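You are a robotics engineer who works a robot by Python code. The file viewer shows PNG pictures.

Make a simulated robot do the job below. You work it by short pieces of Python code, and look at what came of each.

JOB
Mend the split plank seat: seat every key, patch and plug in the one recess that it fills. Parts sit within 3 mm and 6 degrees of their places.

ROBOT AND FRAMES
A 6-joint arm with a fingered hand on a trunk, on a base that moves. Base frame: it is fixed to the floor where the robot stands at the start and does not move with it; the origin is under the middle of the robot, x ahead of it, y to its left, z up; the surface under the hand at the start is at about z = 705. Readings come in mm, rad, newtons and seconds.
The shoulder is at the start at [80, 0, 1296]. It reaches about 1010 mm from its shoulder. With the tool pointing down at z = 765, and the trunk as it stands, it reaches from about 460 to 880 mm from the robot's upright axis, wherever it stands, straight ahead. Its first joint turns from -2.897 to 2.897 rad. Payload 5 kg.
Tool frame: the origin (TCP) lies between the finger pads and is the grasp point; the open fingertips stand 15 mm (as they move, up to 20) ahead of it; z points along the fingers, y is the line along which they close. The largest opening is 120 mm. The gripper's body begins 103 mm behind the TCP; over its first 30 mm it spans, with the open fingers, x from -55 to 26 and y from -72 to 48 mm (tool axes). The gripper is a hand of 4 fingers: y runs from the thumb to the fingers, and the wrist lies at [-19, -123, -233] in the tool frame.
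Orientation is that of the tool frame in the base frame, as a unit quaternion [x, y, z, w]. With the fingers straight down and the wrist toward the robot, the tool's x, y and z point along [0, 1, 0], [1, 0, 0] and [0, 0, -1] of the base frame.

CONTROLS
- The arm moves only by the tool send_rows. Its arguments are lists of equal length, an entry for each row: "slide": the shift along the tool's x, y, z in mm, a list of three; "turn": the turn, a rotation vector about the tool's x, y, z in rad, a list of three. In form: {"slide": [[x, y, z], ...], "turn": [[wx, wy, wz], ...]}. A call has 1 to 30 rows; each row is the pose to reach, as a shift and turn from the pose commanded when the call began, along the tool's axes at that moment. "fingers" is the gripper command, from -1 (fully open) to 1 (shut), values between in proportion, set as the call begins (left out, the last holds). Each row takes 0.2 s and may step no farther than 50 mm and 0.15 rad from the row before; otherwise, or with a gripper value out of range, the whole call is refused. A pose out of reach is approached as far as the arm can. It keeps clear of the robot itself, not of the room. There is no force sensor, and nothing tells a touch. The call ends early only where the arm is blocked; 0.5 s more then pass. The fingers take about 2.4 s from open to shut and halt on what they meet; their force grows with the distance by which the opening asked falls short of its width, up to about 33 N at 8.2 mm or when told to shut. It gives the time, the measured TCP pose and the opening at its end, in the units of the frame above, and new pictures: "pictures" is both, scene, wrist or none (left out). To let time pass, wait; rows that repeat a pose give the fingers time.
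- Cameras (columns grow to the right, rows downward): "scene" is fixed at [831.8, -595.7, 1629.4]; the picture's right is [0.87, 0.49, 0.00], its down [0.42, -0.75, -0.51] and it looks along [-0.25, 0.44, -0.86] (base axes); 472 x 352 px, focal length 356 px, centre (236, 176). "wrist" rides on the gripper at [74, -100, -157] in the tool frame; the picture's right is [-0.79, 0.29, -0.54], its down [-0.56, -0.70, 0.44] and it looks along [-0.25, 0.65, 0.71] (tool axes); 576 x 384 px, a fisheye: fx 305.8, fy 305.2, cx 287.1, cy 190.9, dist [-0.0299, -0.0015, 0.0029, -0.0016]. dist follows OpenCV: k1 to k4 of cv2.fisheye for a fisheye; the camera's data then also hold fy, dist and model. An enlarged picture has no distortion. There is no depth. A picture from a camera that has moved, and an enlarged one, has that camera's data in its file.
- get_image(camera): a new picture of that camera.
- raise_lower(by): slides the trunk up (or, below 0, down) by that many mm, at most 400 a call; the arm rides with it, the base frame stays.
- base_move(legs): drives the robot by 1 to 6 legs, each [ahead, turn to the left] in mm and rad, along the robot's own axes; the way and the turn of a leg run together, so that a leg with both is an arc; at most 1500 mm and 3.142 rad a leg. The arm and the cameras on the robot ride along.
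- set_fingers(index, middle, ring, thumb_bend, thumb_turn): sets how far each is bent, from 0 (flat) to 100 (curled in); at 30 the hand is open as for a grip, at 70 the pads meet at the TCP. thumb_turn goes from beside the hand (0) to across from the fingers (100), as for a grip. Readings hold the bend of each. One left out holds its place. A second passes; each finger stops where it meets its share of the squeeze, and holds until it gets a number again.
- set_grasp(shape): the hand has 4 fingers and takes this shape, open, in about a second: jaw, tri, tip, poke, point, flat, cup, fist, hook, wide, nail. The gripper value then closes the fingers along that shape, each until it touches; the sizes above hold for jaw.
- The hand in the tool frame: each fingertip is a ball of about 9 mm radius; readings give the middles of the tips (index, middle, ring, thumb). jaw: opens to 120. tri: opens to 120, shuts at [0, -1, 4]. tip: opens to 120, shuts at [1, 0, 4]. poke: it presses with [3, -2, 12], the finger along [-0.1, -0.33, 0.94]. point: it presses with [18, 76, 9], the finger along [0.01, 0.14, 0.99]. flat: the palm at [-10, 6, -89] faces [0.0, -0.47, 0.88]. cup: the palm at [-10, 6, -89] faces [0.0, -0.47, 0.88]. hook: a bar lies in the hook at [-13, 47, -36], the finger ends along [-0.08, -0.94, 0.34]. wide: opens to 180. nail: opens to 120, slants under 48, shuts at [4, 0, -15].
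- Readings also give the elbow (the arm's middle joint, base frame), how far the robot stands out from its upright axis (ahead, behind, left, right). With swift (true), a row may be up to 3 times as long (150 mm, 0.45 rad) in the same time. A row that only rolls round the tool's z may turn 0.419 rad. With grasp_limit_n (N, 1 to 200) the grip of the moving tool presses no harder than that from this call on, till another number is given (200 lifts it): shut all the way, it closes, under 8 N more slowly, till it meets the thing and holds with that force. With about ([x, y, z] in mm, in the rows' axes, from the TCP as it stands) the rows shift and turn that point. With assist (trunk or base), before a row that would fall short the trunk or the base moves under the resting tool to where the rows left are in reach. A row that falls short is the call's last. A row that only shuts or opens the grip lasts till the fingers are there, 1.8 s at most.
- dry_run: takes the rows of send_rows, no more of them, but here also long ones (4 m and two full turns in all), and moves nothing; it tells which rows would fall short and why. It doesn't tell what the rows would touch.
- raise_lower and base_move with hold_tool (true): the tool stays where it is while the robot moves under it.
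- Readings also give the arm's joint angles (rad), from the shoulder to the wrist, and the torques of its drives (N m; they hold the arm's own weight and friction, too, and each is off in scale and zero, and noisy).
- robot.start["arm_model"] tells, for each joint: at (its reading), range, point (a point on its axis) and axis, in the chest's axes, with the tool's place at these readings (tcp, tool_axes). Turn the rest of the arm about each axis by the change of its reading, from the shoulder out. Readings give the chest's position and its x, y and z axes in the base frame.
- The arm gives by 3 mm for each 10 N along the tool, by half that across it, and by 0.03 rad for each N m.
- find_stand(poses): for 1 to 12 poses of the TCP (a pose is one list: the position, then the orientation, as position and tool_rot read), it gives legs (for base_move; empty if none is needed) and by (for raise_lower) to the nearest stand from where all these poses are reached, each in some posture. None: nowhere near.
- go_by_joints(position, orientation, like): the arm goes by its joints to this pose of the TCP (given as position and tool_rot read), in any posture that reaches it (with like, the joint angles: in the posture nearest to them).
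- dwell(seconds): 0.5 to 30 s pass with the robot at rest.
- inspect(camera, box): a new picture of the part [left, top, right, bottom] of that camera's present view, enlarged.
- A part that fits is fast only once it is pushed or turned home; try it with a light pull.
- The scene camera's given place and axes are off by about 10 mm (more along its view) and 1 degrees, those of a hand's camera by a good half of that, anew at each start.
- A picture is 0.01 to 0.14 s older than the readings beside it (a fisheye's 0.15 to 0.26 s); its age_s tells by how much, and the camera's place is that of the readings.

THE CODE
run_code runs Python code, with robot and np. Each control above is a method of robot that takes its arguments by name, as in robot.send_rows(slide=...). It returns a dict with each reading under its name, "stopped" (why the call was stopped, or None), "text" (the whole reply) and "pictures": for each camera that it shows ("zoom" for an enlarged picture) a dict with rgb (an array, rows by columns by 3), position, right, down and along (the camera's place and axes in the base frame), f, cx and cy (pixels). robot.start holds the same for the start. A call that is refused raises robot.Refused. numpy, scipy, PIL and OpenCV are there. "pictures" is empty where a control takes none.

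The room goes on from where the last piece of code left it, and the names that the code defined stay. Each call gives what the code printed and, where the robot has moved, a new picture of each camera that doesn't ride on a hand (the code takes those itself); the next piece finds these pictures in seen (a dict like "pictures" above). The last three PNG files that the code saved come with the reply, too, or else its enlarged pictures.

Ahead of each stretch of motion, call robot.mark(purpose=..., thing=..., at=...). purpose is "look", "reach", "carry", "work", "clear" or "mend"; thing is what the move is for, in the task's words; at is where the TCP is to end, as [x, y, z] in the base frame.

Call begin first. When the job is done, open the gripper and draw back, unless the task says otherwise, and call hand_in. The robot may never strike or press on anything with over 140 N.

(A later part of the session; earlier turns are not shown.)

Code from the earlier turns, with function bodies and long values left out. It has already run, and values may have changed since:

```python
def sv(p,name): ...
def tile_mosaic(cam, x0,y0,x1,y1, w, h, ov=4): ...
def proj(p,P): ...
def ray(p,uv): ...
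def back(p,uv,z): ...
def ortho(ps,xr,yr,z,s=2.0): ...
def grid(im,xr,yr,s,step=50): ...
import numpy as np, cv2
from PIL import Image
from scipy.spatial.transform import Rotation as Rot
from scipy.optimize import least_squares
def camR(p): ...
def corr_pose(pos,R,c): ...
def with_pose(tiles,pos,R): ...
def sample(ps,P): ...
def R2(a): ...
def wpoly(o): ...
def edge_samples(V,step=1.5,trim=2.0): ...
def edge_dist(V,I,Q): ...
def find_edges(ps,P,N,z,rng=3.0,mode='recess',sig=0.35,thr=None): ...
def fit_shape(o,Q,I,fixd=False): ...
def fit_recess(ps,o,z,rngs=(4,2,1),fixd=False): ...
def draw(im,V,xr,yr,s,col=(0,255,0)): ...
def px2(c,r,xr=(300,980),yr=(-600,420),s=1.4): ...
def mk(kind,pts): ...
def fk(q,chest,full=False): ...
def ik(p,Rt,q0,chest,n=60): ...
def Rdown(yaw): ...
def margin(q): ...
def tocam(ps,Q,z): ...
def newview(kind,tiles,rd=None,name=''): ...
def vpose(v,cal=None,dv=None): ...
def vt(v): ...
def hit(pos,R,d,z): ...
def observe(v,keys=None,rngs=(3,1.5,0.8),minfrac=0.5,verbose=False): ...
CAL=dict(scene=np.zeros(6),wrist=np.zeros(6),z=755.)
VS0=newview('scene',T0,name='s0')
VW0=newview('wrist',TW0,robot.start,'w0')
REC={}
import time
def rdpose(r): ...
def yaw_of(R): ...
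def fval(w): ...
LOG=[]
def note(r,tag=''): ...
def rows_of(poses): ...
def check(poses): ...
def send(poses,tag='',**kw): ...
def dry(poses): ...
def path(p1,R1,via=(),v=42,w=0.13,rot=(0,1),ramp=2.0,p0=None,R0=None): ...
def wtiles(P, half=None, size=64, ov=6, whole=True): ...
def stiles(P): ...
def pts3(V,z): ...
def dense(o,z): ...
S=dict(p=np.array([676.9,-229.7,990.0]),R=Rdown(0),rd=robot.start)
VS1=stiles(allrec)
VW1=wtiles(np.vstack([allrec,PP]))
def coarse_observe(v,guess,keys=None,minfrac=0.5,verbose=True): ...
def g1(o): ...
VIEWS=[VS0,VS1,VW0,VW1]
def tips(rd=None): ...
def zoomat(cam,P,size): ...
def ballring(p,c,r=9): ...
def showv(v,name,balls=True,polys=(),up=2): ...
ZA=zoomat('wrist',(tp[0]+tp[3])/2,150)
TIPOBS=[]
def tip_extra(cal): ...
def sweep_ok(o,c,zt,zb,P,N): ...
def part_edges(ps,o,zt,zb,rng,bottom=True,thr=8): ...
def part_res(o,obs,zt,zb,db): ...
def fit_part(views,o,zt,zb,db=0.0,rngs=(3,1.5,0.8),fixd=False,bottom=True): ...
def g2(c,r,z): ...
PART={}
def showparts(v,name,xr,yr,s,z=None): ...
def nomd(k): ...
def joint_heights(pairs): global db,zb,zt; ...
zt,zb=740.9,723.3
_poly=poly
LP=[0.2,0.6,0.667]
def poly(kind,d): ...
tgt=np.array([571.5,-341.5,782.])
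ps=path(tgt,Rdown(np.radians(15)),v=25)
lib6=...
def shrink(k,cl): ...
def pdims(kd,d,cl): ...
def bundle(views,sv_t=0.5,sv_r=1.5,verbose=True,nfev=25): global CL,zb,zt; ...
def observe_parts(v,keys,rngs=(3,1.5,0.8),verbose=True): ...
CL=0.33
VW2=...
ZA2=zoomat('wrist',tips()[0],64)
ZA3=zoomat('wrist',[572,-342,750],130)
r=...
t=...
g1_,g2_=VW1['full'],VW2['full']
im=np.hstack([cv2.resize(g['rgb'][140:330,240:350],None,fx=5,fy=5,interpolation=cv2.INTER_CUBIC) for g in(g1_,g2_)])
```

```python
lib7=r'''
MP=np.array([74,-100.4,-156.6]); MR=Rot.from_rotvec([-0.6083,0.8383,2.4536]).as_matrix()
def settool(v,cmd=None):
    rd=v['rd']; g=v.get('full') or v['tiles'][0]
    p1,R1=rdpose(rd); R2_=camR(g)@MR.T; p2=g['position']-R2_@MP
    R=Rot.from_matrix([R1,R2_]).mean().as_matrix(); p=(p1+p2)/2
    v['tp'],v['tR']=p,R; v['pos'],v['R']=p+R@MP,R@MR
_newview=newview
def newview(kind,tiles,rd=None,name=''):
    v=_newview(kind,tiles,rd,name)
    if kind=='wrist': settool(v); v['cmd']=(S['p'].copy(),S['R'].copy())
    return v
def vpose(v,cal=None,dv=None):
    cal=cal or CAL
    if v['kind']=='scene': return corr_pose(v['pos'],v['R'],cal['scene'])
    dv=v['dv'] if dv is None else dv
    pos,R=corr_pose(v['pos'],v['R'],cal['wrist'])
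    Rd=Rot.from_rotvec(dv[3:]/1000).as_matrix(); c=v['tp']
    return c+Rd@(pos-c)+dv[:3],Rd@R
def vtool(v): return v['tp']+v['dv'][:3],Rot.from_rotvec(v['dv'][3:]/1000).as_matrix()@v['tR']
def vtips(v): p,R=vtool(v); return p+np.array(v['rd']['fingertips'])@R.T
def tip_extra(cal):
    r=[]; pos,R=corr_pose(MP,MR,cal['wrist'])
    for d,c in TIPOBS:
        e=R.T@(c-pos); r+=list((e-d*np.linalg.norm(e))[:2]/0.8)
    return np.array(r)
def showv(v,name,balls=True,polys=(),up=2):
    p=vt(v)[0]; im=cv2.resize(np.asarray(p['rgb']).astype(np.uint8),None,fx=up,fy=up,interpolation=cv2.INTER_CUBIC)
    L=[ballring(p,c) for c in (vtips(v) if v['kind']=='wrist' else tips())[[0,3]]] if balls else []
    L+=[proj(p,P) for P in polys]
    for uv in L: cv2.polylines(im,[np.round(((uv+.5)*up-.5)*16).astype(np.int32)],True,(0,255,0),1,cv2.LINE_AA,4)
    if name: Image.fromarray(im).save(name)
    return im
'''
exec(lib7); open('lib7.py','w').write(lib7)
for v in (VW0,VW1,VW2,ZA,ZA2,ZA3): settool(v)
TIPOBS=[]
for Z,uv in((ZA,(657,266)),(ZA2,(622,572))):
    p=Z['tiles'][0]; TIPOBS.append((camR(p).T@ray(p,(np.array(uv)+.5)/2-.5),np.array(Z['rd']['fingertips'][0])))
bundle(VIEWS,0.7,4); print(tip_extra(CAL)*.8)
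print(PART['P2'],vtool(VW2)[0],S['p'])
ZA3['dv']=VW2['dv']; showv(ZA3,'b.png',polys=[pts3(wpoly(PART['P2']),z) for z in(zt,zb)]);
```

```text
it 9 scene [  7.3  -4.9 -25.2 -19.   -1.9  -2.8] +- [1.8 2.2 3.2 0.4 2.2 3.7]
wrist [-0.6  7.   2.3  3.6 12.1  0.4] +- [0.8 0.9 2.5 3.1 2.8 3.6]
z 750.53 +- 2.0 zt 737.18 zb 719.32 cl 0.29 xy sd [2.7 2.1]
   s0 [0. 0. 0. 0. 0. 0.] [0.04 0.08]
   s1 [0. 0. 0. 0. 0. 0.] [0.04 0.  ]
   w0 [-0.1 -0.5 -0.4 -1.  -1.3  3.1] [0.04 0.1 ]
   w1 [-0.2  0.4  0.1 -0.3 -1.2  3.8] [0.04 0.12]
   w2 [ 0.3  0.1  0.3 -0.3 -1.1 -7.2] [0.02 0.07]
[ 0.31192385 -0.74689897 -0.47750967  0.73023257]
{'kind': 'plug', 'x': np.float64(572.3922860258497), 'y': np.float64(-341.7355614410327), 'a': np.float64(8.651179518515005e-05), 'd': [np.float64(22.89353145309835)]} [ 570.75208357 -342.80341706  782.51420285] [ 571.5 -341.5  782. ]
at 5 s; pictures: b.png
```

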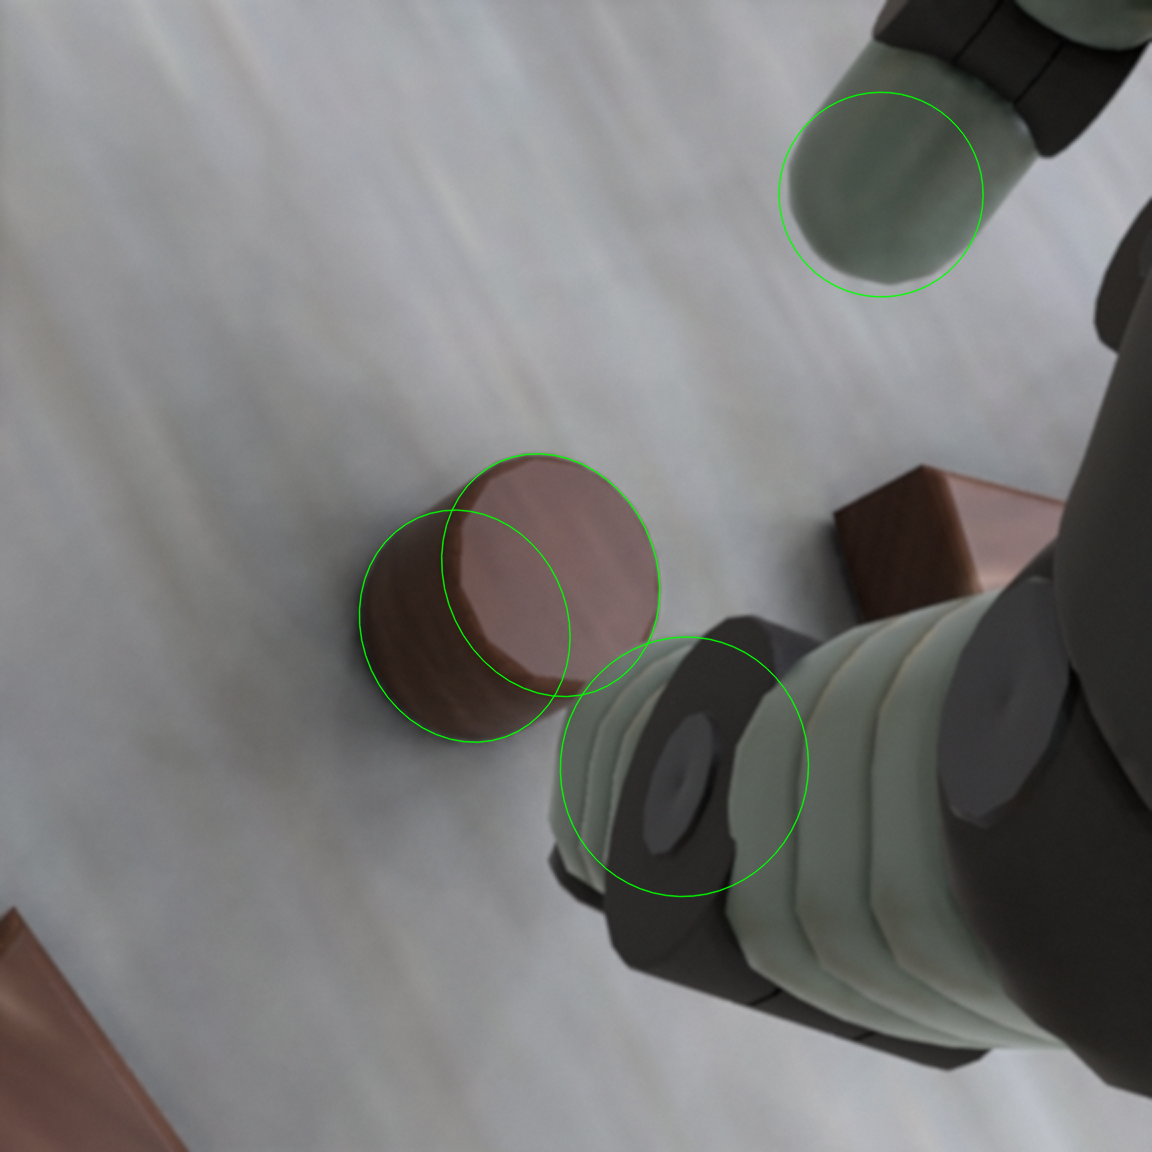

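```python
p,R=vtool(VW2); o=PART['P2']
want=np.array([o['x'],o['y'],zt-1.0])-R@np.array([0.3,-0.4,0])
tgt=S['p']+want-p; print(tgt)
ps=path(tgt,S['R'],v=20,ramp=1.5); print(len(ps))
r=send(ps,'down'); print(r['fingertips'])
r=send([(S['p'],S['R'])],'grip',fingers=1,grasp_limit_n=12); print(r['fingertips'],r['bend'])
def wview(P,name=''):
    v=wtiles(P); v['name']=name; return v
VG=wview(np.vstack([dense(REC[k],CAL['z']) for k in('N4',)]+[dense(PART[k],z) for k in('P2','F1','P1','N1') for z in(zt,zb)]),'g')
sv(VG['full'],'a.png')
Z=zoomat('wrist',[572,-342,733],100); showv(Z,'b.png',polys=[pts3(wpoly(PART['P2']),z) for z in(zt,zb)]);
```

```text
[ 573.60342054 -340.6203697   735.66412855]
4
down t=5.8 pos [ 573.9 -342.9  732.8] err [ 0.3 -2.3 -2.9] [4. 2. 2.] w 39.9 stop None
[[0.2, 27.7, 4.2], [-12.5, -5.0, -55.4], [-33.3, -8.1, -64.6], [0.5, -28.5, 3.0]]
grip t=8.3 pos [ 573.8 -342.8  733.2] err [ 0.2 -2.2 -2.5] [3. 0. 2.] w 0.2 stop None
[[3.0, 7.3, 5.2], [-12.1, -5.5, -58.0], [-33.2, -7.9, -67.8], [-0.2, -6.7, 3.1]] [70.0, 94.0, 96.0, 70.0, 100.0]
at 8 s; pictures: scene, a.png, b.png
```

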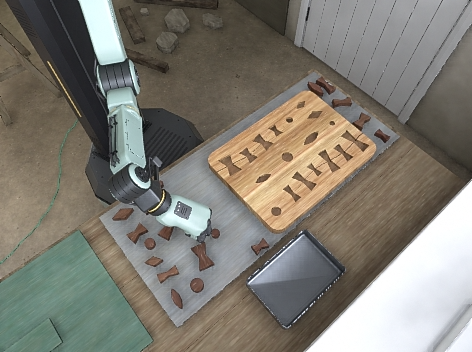

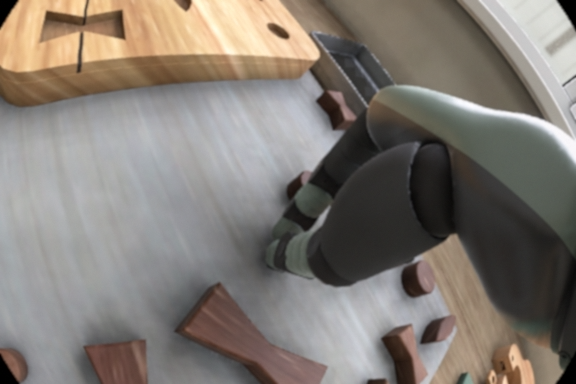

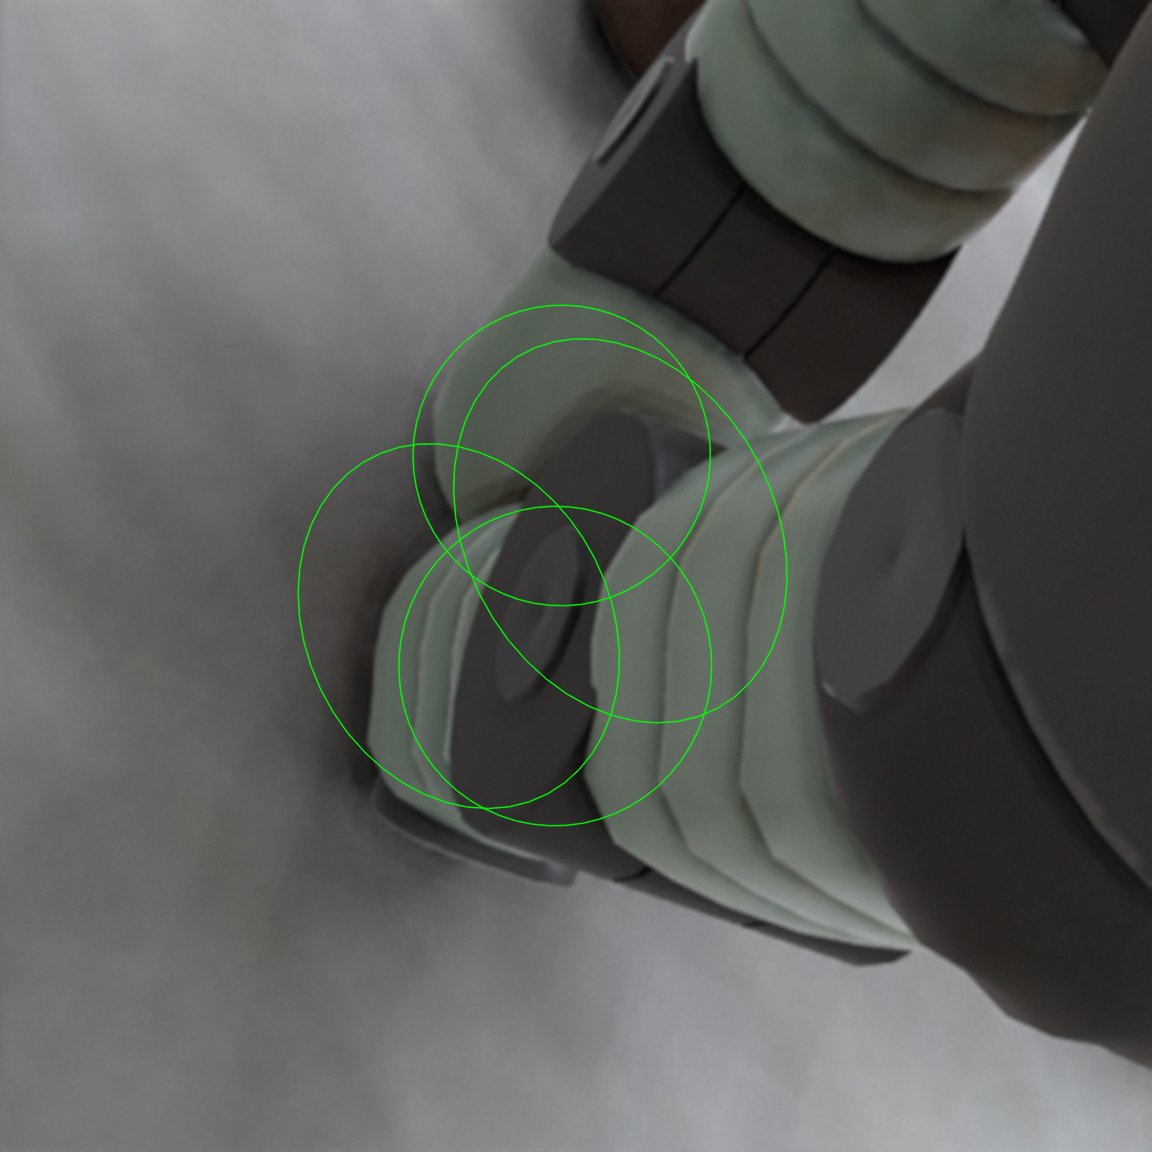

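```python
observe(VG,['N4','P4'],verbose=True); observe_parts(VG,['F1','N1','D2','F6'])
VIEWS.append(VG); bundle(VIEWS,0.7,4)
p,R=vtool(VG); print(p,S['p'],'plug in tool',R.T@(np.array([PART['P2']['x'],PART['P2']['y'],zt])-p))
VS2=stiles(np.array([[x,y,730] for x in(480,720) for y in(-480,-250)]))
showparts(VS2,'a.png',(480,780),(-500,-240),4)
Z=zoomat('wrist',[625,-320,730],100); showv(Z,'b.png');
```

```text
N4 frac 0.99 [ 2.77  2.72 -0.23] [1.   0.76 0.3 ]
F1 [ 1.34 -1.15  0.07] mad 0.04 n 93 good 0.84
N1 [ 2.64 -0.51 -1.69] mad 0.14 n 42 good 0.83
D2 none
F6 none
it 10 scene [  7.4  -5.  -22.7 -19.   -2.2  -3.4] +- [1.7 2.  2.8 0.4 2.1 3.6]
wrist [-0.7  7.2  2.7  4.3 12.6 -0.8] +- [0.8 0.9 2.3 2.9 2.6 3.4]
z 751.44 +- 1.8 zt 738.11 zb 720.31 cl 0.29 xy sd [2.6 1.9]
   s0 [0. 0. 0. 0. 0. 0.] [0.04 0.08]
   s1 [0. 0. 0. 0. 0. 0.] [0.04 0.  ]
   w0 [-0.3 -0.8 -0.5 -0.1 -0.8  2.9] [0.04 0.1 ]
   w1 [-0.   0.4  0.4  0.7 -1.   3.5] [0.04 0.12]
   w2 [ 0.7  0.2  0.8  0.4 -0.4 -7.5] [0.02 0.06]
   g [-0.4  0.2 -0.7 -2.4 -2.3  1.2] [0.04 0.02]
[ 572.86945878 -342.85181875  733.02149965] [ 573.60342054 -340.6203697   735.66412855] plug in tool [ 1.32756242  0.07956785 -5.08993061]
at 8 s; pictures: a.png, b.png
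```

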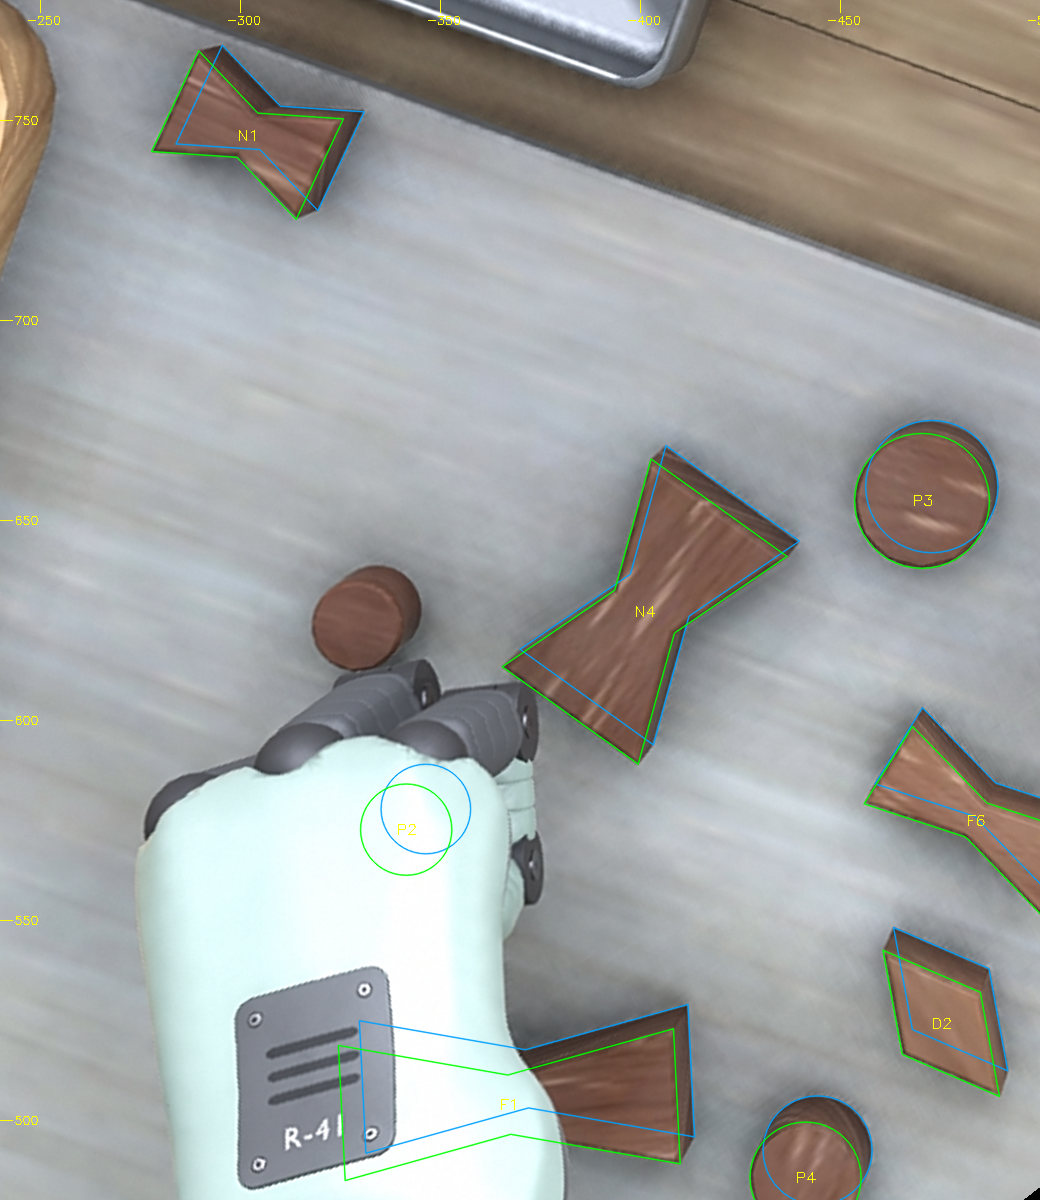

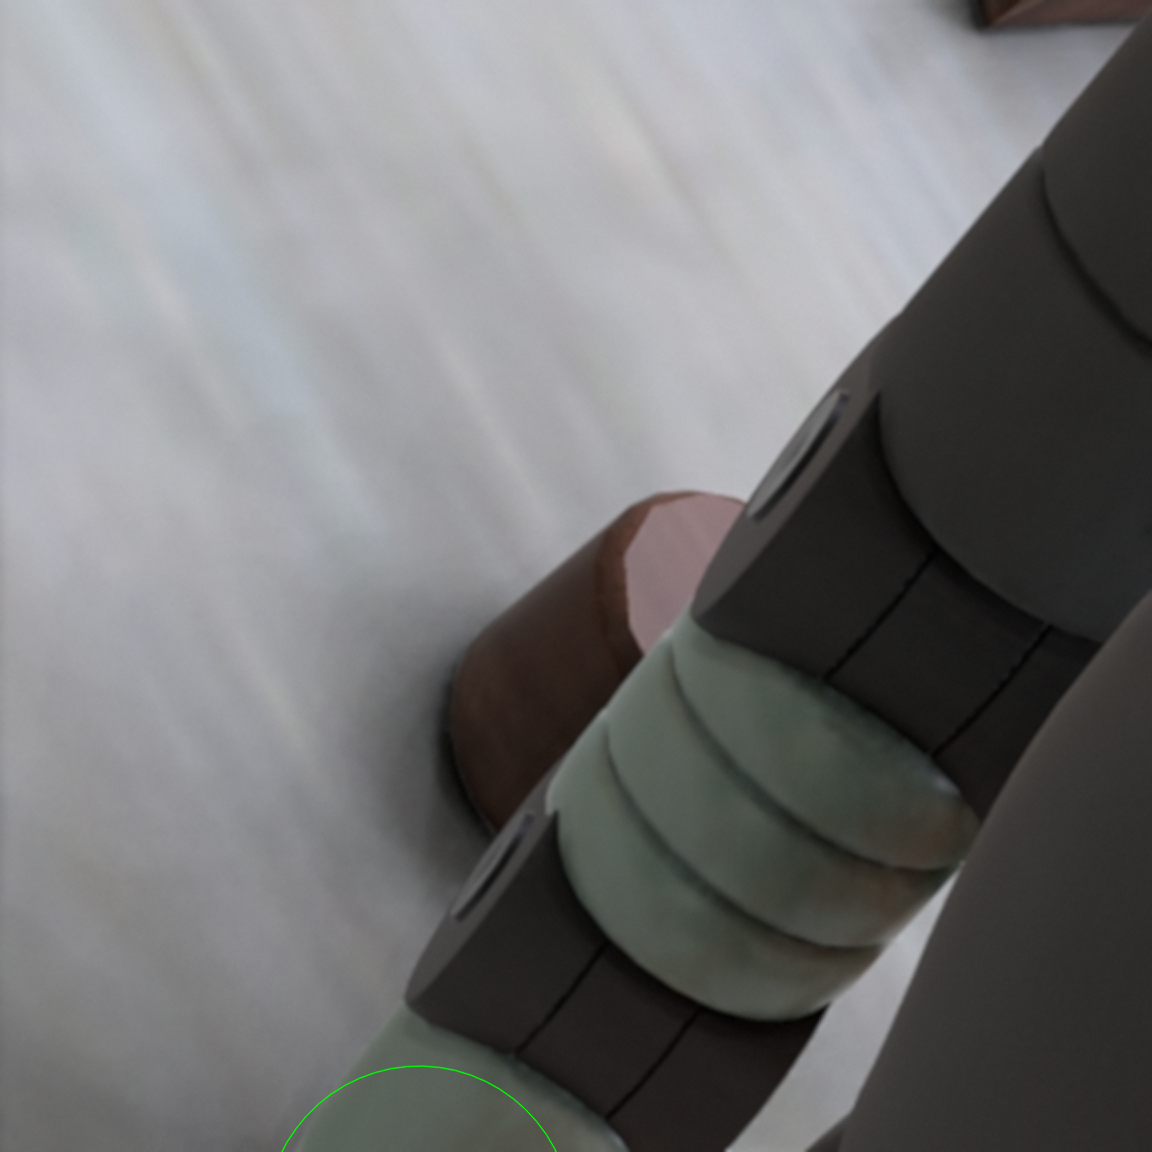

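```python
OLD={}
def retire(k):
    # the part has moved: keep its old place as a landmark of the old views
    n=k+'_old%d'%len(OLD); OLD[n]=1
    for v in VIEWS:
        if k in v.get('pobs',{}): del v['pobs'][k]
retire('P2')
r=fit_part([VS2],dict(PART['P2'],x=624.5,y=-330),zt,zb,fixd=True); PART['P2']=r[0]; print(r[0],np.median(abs(r[2])))
for v in (VW0,VW1,VW2,VG):
    if 'cmd' in v: print(v['name'],np.round(vtool(v)[0]-v['cmd'][0],1))
for tag,pc,Rc,r in LOG:
    p,R=fk(np.array(r['joint angles']),np.array(r['chest position'])); print(tag,'fk-cmd',np.round(p-pc,1),r['chest position'],r['joint torques'])
o=PART['P2']; tgt=np.array([o['x'],o['y'],790.])
ps=path(tgt,S['R'],via=[S['p']+[0,0,50]],v=28,ramp=2.5); print(len(ps),check(ps))
robot.mark(purpose='mend',thing='plug (22 mm)',at=[o['x'],o['y'],738])
r=send(ps,'lift',fingers=fval(30))
r=robot.set_grasp(shape='tri'); note(r,'tri'); print(r['fingertips'],r['bend'])
g=robot.get_image(camera='wrist')['pictures']['wrist']; sv(g,'a.png')
```

```text
{'kind': 'plug', 'x': np.float64(623.3782275463522), 'y': np.float64(-329.18378922231517), 'a': np.float64(7.95420318103602e-05), 'd': [np.float64(22.82463119731371)]} 0.12457270546857993
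g [-0.7 -2.2 -2.6]
tip fk-cmd [-1.9 -0.4  0.9] [-1.4, -0.0, 1296.2] [0.43, 26.07, 1.46, 5.59, 0.47, 1.36, -0.16]
hover fk-cmd [0.5 0.8 0.8] [-1.2, -0.0, 1296.2] [0.12, 21.15, 0.55, 6.5, 0.47, 1.34, -0.21]
pre fk-cmd [-1.4 -1.1  1. ] [-1.3, -0.0, 1296.2] [0.81, 22.96, 1.11, 8.06, 1.1, 0.7, -0.14]
down fk-cmd [-2.  -2.9 -0.9] [-1.3, -0.1, 1296.2] [0.16, 22.81, 0.97, 7.92, 1.17, 0.77, -0.19]
grip fk-cmd [-3.1 -2.3 -1.7] [-1.3, -0.1, 1296.2] [0.56, 22.97, 1.12, 7.82, 1.19, 0.66, -0.13]
6 {'margin': np.float64(0.5), 'err': np.float64(0.0), 'elbow': 943, 'dq': np.float64(0.04), 'q': array([ 0.72,  0.53,  0.  ,  1.33,  0.53, -1.48, -0.93])}
lift t=9.9 pos [ 622.6 -331.1  789.3] err [-0.8 -1.9 -0.7] [4. 2. 2.] w 29.4 stop None
tri t=10.8 pos [ 622.6 -331.   789.1] err [-0.8 -1.8 -0.9] [3. 0. 2.] w 113.4 stop None
[[9.4, 67.4, 4.1], [-12.8, 63.4, 3.4], [-32.6, -7.7, -65.1], [-0.5, -68.0, 2.1]] [31.0, 34.0, 95.0, 31.0, 97.0]
at 11 s; pictures: scene, a.png
```

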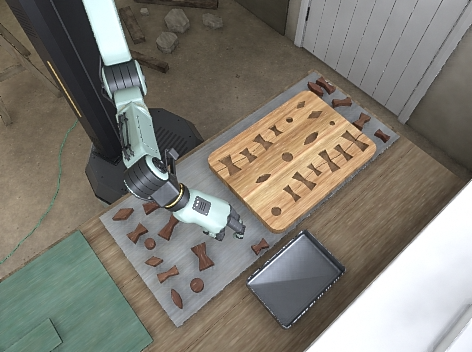

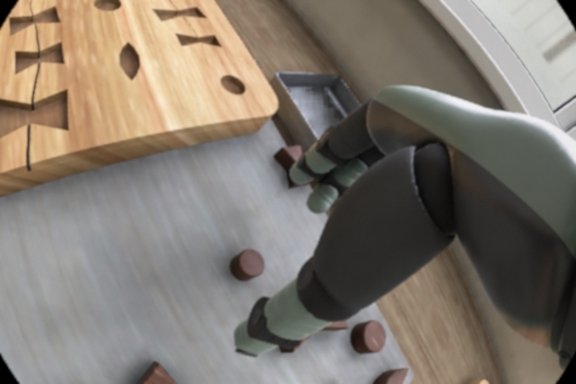

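```python
V3=wview(np.vstack([dense(REC[k],CAL['z']) for k in('N4','N3','N2','L2','P4','F6','F5','P3')]+[dense(PART[k],z) for k in('P2','P3') for z in(zt,zb)]),'w3')
observe(V3,['N4','N3','N2','L2','P4','F6','F5','P3'],verbose=True); observe_parts(V3,['P2','P3'])
VS2['name']='s2'; observe_parts(VS2,['P2']); VIEWS+=[V3,VS2]
bundle(VIEWS,0.7,4)
Z3=zoomat('wrist',(tips()[0]+tips()[1])/2,80); Z3['dv']=V3['dv']
p=vt(Z3)[0]; im=cv2.resize(p['rgb'],None,fx=2,fy=2,interpolation=cv2.INTER_CUBIC)
for c in vtips(Z3)[:2]:
    uv=ballring(p,c); print((proj(p,c)+.5)*2-.5); cv2.polylines(im,[np.round(((uv+.5)*2-.5)*16).astype(np.int32)],True,(0,255,0),1,cv2.LINE_AA,4)
Image.fromarray(im).save('a.png')
print(vtool(V3)[0]-S['p'],PART['P2'])
```

```text
N4 frac 0.99 [ 1.    1.55 -0.14] [0.7  0.59 0.25]
N3 frac 1.00 [ 1.48  2.24 -0.14] [0.49 0.45 0.23]
N2 frac 1.00 [ 1.76  3.08 -0.05] [0.71 0.5  0.22]
L2 frac 1.00 [ 2.18  1.45 -0.12] [0.82 0.23]
P4 frac 1.00 [ 2.86  0.57 -0.  ] [0.35]
F6 frac 1.00 [ 3.27  1.45 -0.06] [0.54 0.28 0.14]
F5 frac 0.46 [-3.87  1.57 -0.3 ] [-13.75  -2.65   0.19]
P3 frac 1.00 [ 2.83  2.79 -0.  ] [0.46]
P2 [ 1.26 -0.64  0.  ] mad 0.09 n 43 good 0.77
P3 [ 0.58 -0.83 -0.  ] mad 0.12 n 35 good 0.86
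P2 [-0.  0. -0.] mad 0.12 n 46 good 1.00
it 7 scene [  7.5  -4.8 -21.7 -19.   -2.2  -3.2] +- [1.7 1.8 2.8 0.4 2.1 3.6]
wrist [-0.7  7.1  3.1  4.2 12.5 -1.1] +- [0.7 0.8 2.2 2.7 2.5 3.3]
z 751.82 +- 1.7 zt 738.48 zb 720.65 cl 0.30 xy sd [2.4 1.8]
   s0 [0. 0. 0. 0. 0. 0.] [0.04 0.09]
   s1 [0. 0. 0. 0. 0. 0.] [0.04 0.  ]
   w0 [-0.3 -0.9 -0.4  0.1 -0.9  2.6] [0.04 0.1 ]
   w1 [ 0.1  0.4  0.7  0.8 -1.3  3.2] [0.04 0.14]
   w2 [ 0.7  0.1  1.2  0.8 -0.6 -7.9] [0.02 0.06]
   g [-0.3  0.1 -0.3 -1.7 -2.3  0.9] [0.04 0.02]
   w3 [-0.2  0.2 -1.2 -1.5  0.6  1.3] [0.03 0.08]
   s2 [0. 0. 0. 0. 0. 0.] [0.   0.07]
[426.04738561 437.6145047 ]
[722.63944902 708.16722025]
[-0.5628774  -0.93468459 -1.48116933] {'kind': 'plug', 'x': np.float64(623.5672774388627), 'y': np.float64(-329.30978599988214), 'a': np.float64(-8.013988131450926e-05), 'd': [np.float64(22.751587955189773)]}
at 11 s; pictures: a.png
```

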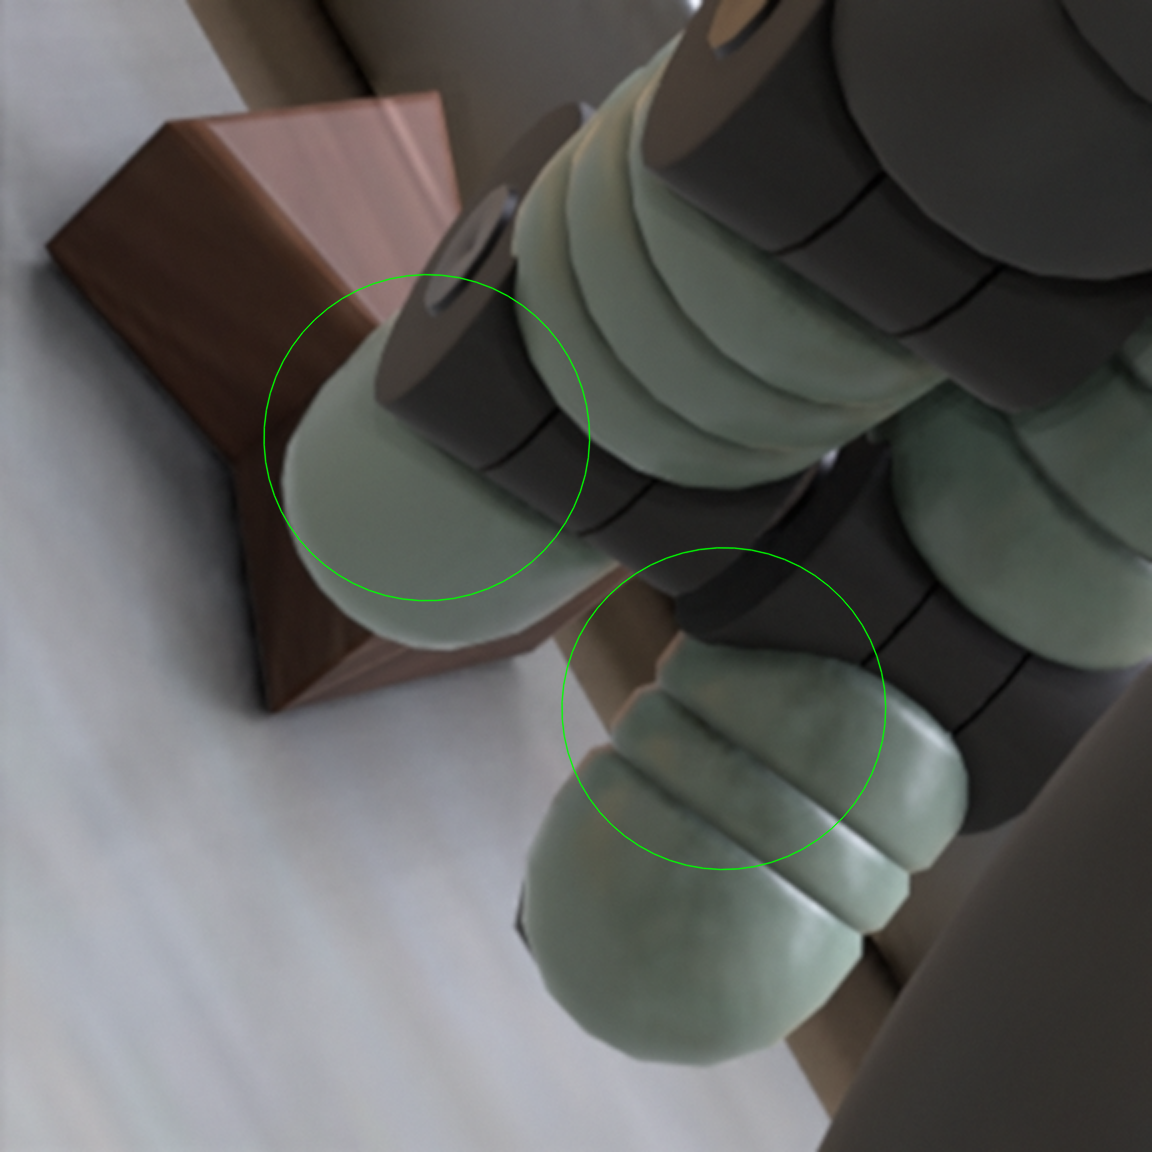

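```python
r=robot.get_image(camera='wrist'); print(r['text']); print(r.keys(), r['pictures']['wrist']['age_s'])
time.sleep(1.0)
r2=robot.get_image(camera='wrist'); print(r2['text'], r2['pictures']['wrist']['age_s'])
im=np.hstack([cv2.resize(g['rgb'][130:230,270:370],None,fx=5,fy=5,interpolation=cv2.INTER_CUBIC) for g in(V3['full'],r2['pictures']['wrist'])]); Image.fromarray(im).save('a.png')
```

```text
taken
dict_keys(['stopped', 'text', 'taken', 'pictures']) 0.233
taken 0.233
at 11 s; pictures: a.png
```

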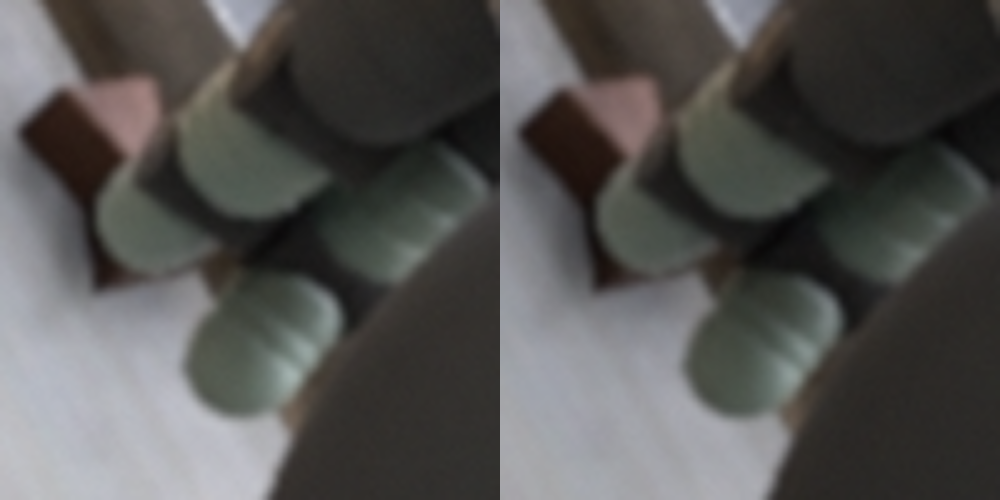

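```python
lib8=r'''
def path(p1,R1,via=(),v=42,w=0.13,rot=(0,1),up=1.5,dn=4.0,p0=None,R0=None,nmin=1):
    from scipy.interpolate import BSpline
    p0=S['p'] if p0 is None else p0; R0=S['R'] if R0 is None else R0
    C=np.array([p0]+list(via)+[p1],float); u=np.linspace(0,1,400)
    k=min(2,len(C)-1); n=len(C); kn=np.r_[[0]*k,np.linspace(0,1,n-k+1),[1]*k]
    X=BSpline(kn,C,k)(u); s=np.r_[0,np.cumsum(np.linalg.norm(np.diff(X,axis=0),axis=1))]
    fr=s/s[-1] if s[-1]>1e-6 else u
    rv=Rot.from_matrix(R1@R0.T).as_rotvec(); g=np.clip((fr-rot[0])/(rot[1]-rot[0]),0,1); g=.6*g+.4*g*g*(3-2*g)
    c=np.r_[0,np.cumsum(np.maximum(np.diff(s)/v,np.diff(g)*np.linalg.norm(rv)/w))]+u*1e-6
    T=c[-1]; N=max(1,nmin)
    while True:
        tt=np.linspace(0,N,2001); e=np.clip((N-tt)/dn,0,1); vel=np.clip(tt/up,0,1)*e*e*(3-2*e); ss=np.cumsum(vel)*N/2000
        if ss[-1]>=T or N>=30: break
        N+=1
    ss=ss/ss[-1]*T; out=[]
    for i in range(1,N+1):
        ci=np.interp(i,tt,ss); p=np.array([np.interp(ci,c,X[:,j]) for j in range(3)]); gi=np.interp(ci,c,g)
        out.append((p,Rot.from_rotvec(rv*gi).as_matrix()@R0))
    out[-1]=(np.array(p1,float),R1)
    return out
def steps(ps):
    P=np.array([S['p']]+[p for p,R in ps]); return np.round(np.linalg.norm(np.diff(P,axis=0),axis=1),1)
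def locate(v,recs=(),parts=(),verbose=True,rngs=(4,2,1,0.8)):
    # pose of one hand view against the fixed landmarks
    if recs: observe(v,recs,rngs=rngs)
    if parts: observe_parts(v,parts,rngs=rngs,verbose=False)
    V={k:wpoly(REC[k]) for k in v['obs']}; PV={k:wpoly(PART[k]) for k in v.get('pobs',{})}
    def rob(e,s,n): e=e/s; return np.sign(e)*np.sqrt(2*np.log1p(e*e/2))*min(1,np.sqrt(n/len(e)))
    def f(dv,raw=False):
        pos,R=vpose(v,None,dv); r=[]
        for k,(d,I) in v['obs'].items(): e=edge_dist(V[k],I,hit(pos,R,d,CAL['z'])); r.append(e if raw else rob(e,.1,12))
        for k,L in v.get('pobs',{}).items():
            e=np.concatenate([edge_dist(PV[k],I,hit(pos,R,d,zt if top else zb)) for top,d,I in L]); r.append(e if raw else rob(e,.2,8))
        return np.concatenate(r+([] if raw else [dv/np.array([1,1,1,4,4,4])]))
    if not V and not PV: print('no landmarks'); return
    s=least_squares(lambda d:np.r_[f(d,True),d*[.1,.1,.1,.03,.03,.03]],v['dv'],loss='soft_l1',f_scale=.3); s=least_squares(f,s.x); v['dv']=s.x
    sd=np.sqrt(np.diag(np.linalg.inv(s.jac.T@s.jac))); p,R=vtool(v)
    if verbose: print('loc',list(V),list(PV),'dv',np.round(s.x,1),'sd',np.round(sd,2),'mad %.2f'%np.median(abs(f(s.x,True))),'\n   tool-cmd',np.round(p-v['cmd'][0],2),np.round(Rot.from_matrix(R@v['cmd'][1].T).as_rotvec()*1000,1))
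'''
exec(lib8); open('lib8.py','w').write(lib8)
p,R=vtool(V3); o=PART['P2']
want=np.array([o['x'],o['y'],737.5])-R@np.array([-1.0,1.0,0])
tgt=want-np.array([-0.6,-1.3,-1.3]); print(want,tgt)
ps=path(tgt,S['R'],v=12,nmin=9); print(steps(ps))
r=send(ps,'down',fingers=fval(34)); print(r['fingertips'])
V4=wview(np.vstack([dense(REC[k],CAL['z']) for k in('N4','N3','L2','P4','F6')]+[dense(PART[k],z) for k in('P2','N1','P3','F1') for z in(zt,zb)]),'w4')
locate(V4,['N4','N3','L2','P4','F6'],['N1','F1']); sv(V4['full'],'a.png')
p,R=vtool(V4); print('plug in tool',R.T@(np.array([o['x'],o['y'],zt])-p))
Z=zoomat('wrist',[o['x'],o['y'],733],110); Z['dv']=V4['dv']; showv(Z,'b.png',polys=[pts3(wpoly(PART['P2']),z) for z in(zt,zb)]);
```

```text
[ 622.34061346 -328.60601655  737.50201117] [ 622.94061346 -327.30601655  738.80201117]
[2.7 7.5 8.2 8.2 8.2 7.7 5.6 2.6 0.4]
down t=13.1 pos [ 622.8 -326.9  740.3] err [-0.1  0.4  1.5] [3. 0. 2.] w 34.8 stop None
[[11.3, 25.1, 4.8], [-11.2, 25.8, 3.9], [-33.6, -8.5, -67.2], [-0.1, -26.2, 2.0]]
loc ['N4', 'N3', 'L2', 'P4', 'F6'] ['N1', 'F1'] dv [ 0.6 -0.2 -0.8 -0.4 -1.   2.7] sd [0.07 0.06 0.08 0.32 0.29 0.39] mad 0.03 
   tool-cmd [ 0.18 -0.5   0.7 ] [1.6 0.5 2.8]
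plug in tool [-1.56747282  0.03375229  1.01892838]
at 13 s; pictures: scene, a.png, b.png
```

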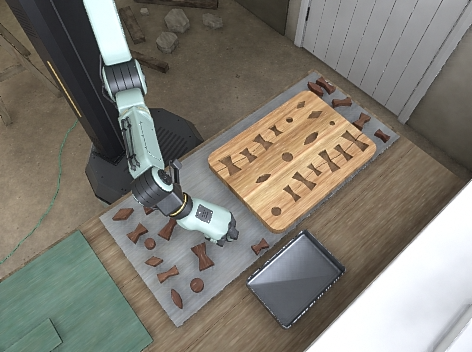

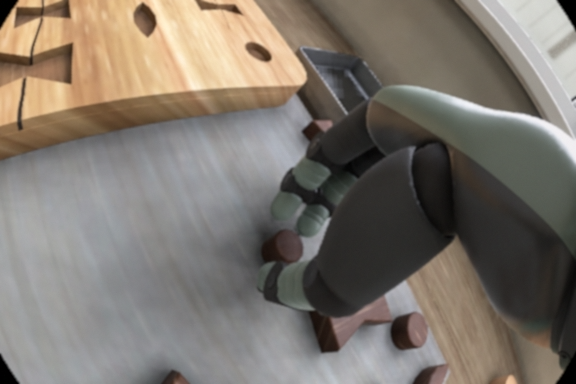

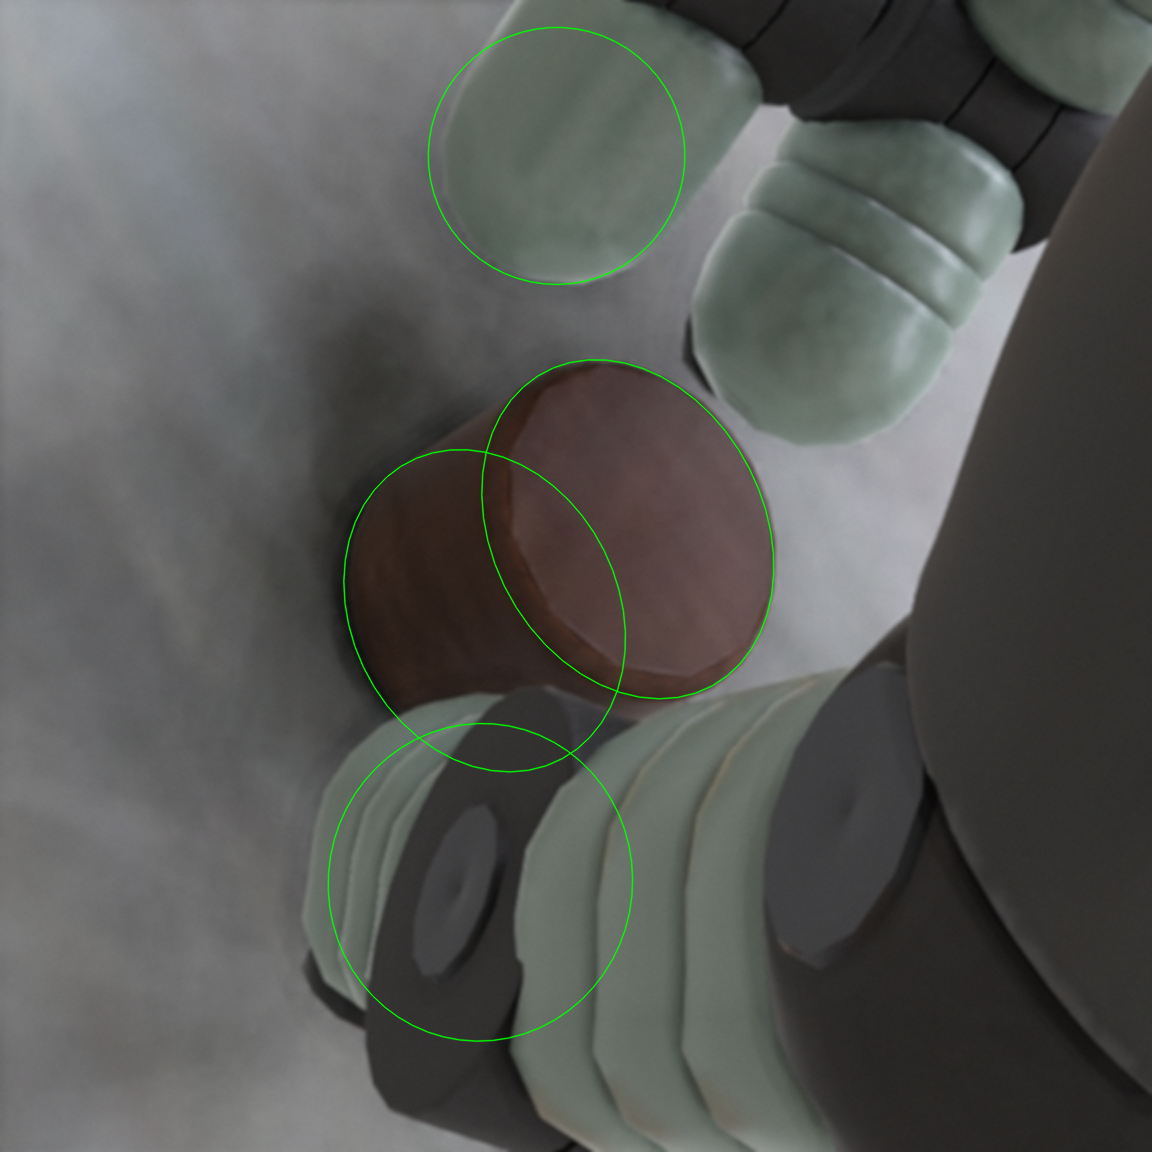

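```python
tgt=S['p']+S['R']@np.array([-1.5,-0.3,2.5])
r=send([(S['p']+(tgt-S['p'])*.6,S['R']),(tgt,S['R'])],'adj')
r=send([(S['p'],S['R'])],'grip',fingers=1,grasp_limit_n=5); print(r['fingertips'],r['bend'])
V5=wview(np.vstack([dense(REC[k],CAL['z']) for k in('N4','N3','L2','P4','F6')]+[dense(PART[k],z) for k in('P2','N1') for z in(zt,zb)]),'w5')
locate(V5,['N4','N3','L2','P4','F6'],[]); sv(V5['full'],'a.png')
p,R=vtool(V5); print('plug in tool',R.T@(np.array([o['x'],o['y'],zt])-p))
Z=zoomat('wrist',[o['x'],o['y'],733],80); Z['dv']=V5['dv']; showv(Z,'b.png',polys=[pts3(wpoly(PART['P2']),z) for z in(zt,zb)]);
```

```text
adj t=13.8 pos [ 622.4 -329.6  736.8] err [-0.6 -0.8  0.5] [3. 0. 4.] w 35.1 stop None
grip t=15.5 pos [ 622.3 -329.7  736.7] err [-0.7 -0.9  0.4] [3. 0. 2.] w 15.3 stop None
[[10.9, 14.2, 4.8], [-11.2, 15.0, 4.7], [-33.1, -8.1, -71.3], [-0.1, -20.1, 3.1]] [66.0, 66.0, 98.0, 63.0, 100.0]
loc ['N4', 'N3', 'L2', 'P4', 'F6'] [] dv [-0.  -0.2 -0.8 -1.3  0.1  1.9] sd [0.09 0.06 0.08 0.34 0.33 0.47] mad 0.02 
   tool-cmd [-0.18 -0.94 -0.2 ] [1.3 0.6 2.8]
plug in tool [ 0.26388728  0.80266597 -2.37724546]
at 16 s; pictures: scene, a.png, b.png
```

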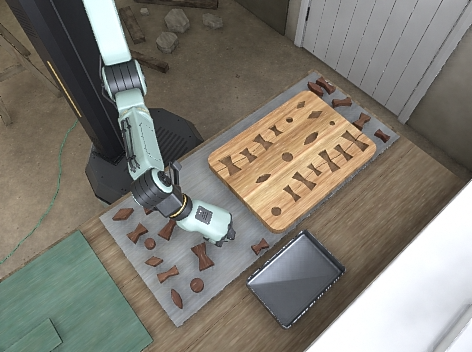

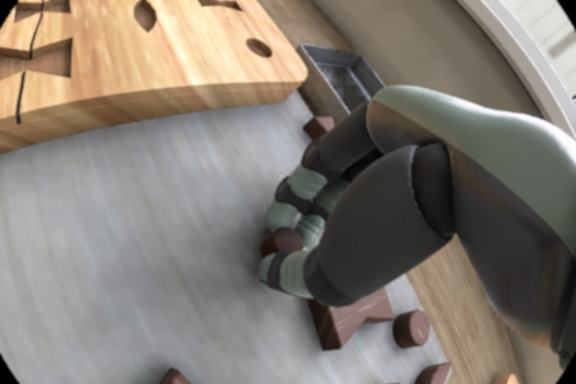

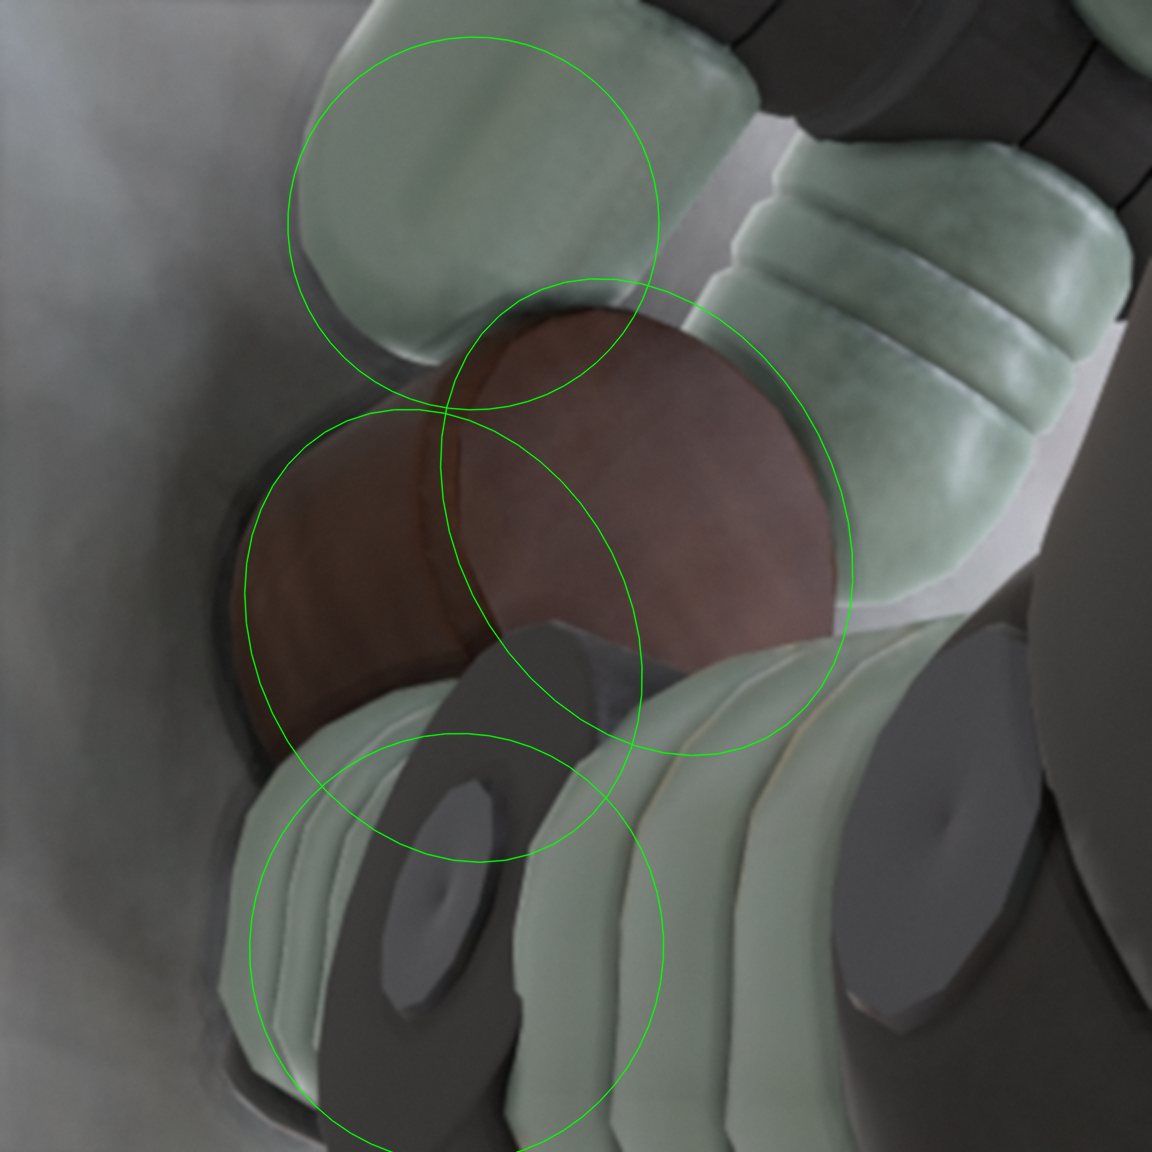

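```python
ZG=Z; VGrip=V5
o=REC['P2']; tgt=np.array([o['x']+0.7,o['y']+0.7,776.])
ps=path(tgt,S['R'],via=[S['p']+[0,0,75],[630,-150,815],[o['x'],o['y'],812]],v=42,up=3,dn=5); print(steps(ps),check(ps)); print(np.round([p for p,R in ps]))
robot.mark(purpose='carry',thing='plug (22 mm)',at=[o['x'],o['y'],762])
r=send(ps,'carry'); print(r['fingertips'])
def recs_in_view(v,maxd=330):
    g=dict(v['full']); g=with_pose([g],*vpose(v))[0]; out=[]
    for k,o in REC.items():
        uv=proj(g,pts3(wpoly(o),CAL['z']))
        if (uv[:,0]>4).all() and (uv[:,0]<572).all() and (uv[:,1]>4).all() and (uv[:,1]<380).all() and np.hypot(o['x']-g['position'][0],o['y']-g['position'][1])<maxd: out.append(k)
    return out
V6=wview(np.vstack([dense(o,CAL['z']) for o in REC.values()]),'w6'); ks=recs_in_view(V6); print(ks)
locate(V6,ks); sv(V6['full'],'a.png')
p,R=vtool(V6)
Z=zoomat('wrist',p+[0,0,-12],100); Z['dv']=V6['dv']; showv(Z,'b.png',False,polys=[pts3(wpoly(REC['P2']),CAL['z'])]);
Z=zoomat('scene',p+[0,0,-12],60); showv(Z,'c.png',False,polys=[pts3(wpoly(REC['P2']),CAL['z'])]);
```

```text
[ 6.9 20.7 34.  40.9 41.2 41.3 41.3 41.3 41.3 41.3 41.3 39.8 32.1 20.3
  9.   1.5] {'margin': np.float64(0.46), 'err': np.float64(0.0), 'elbow': 905, 'dq': np.float64(0.12), 'q': array([-0.13,  0.2 ,  0.  ,  1.79,  0.08, -1.35, -0.12])}
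[[ 623. -329.  743.]
 [ 623. -325.  764.]
 [ 624. -307.  792.]
 [ 625. -270.  810.]
 [ 627. -229.  813.]
 [ 628. -188.  814.]
 [ 630. -146.  814.]
 [ 631. -105.  814.]
 [ 631.  -64.  814.]
 [ 632.  -23.  814.]
 [ 633.   19.  812.]
 [ 634.   58.  807.]
 [ 634.   89.  798.]
 [ 635.  105.  786.]
 [ 635.  108.  777.]
 [ 635.  108.  776.]]
carry t=19.0 pos [634.7 107.9 776.5] err [-0.4 -0.3  0.5] [2. 3. 2.] w 15.6 stop None
[[11.3, 14.1, 4.9], [-11.8, 13.4, 4.0], [-33.6, -6.2, -76.2], [0.9, -19.7, 2.7]]
['F1', 'F2', 'F3', 'F4', 'N1', 'P1', 'P3', 'L1', 'D1', 'P2', 'D2']
loc ['N1', 'P1', 'P3', 'D1', 'D2'] [] dv [-1.5 -0.6  0.4 -3.1  1.1  0.3] sd [0.04 0.04 0.07 0.35 0.46 0.32] mad 0.04 
   tool-cmd [-2.18 -0.55  1.03] [-1.   4.3  1.9]
at 19 s; pictures: scene, a.png, b.png, c.png
```

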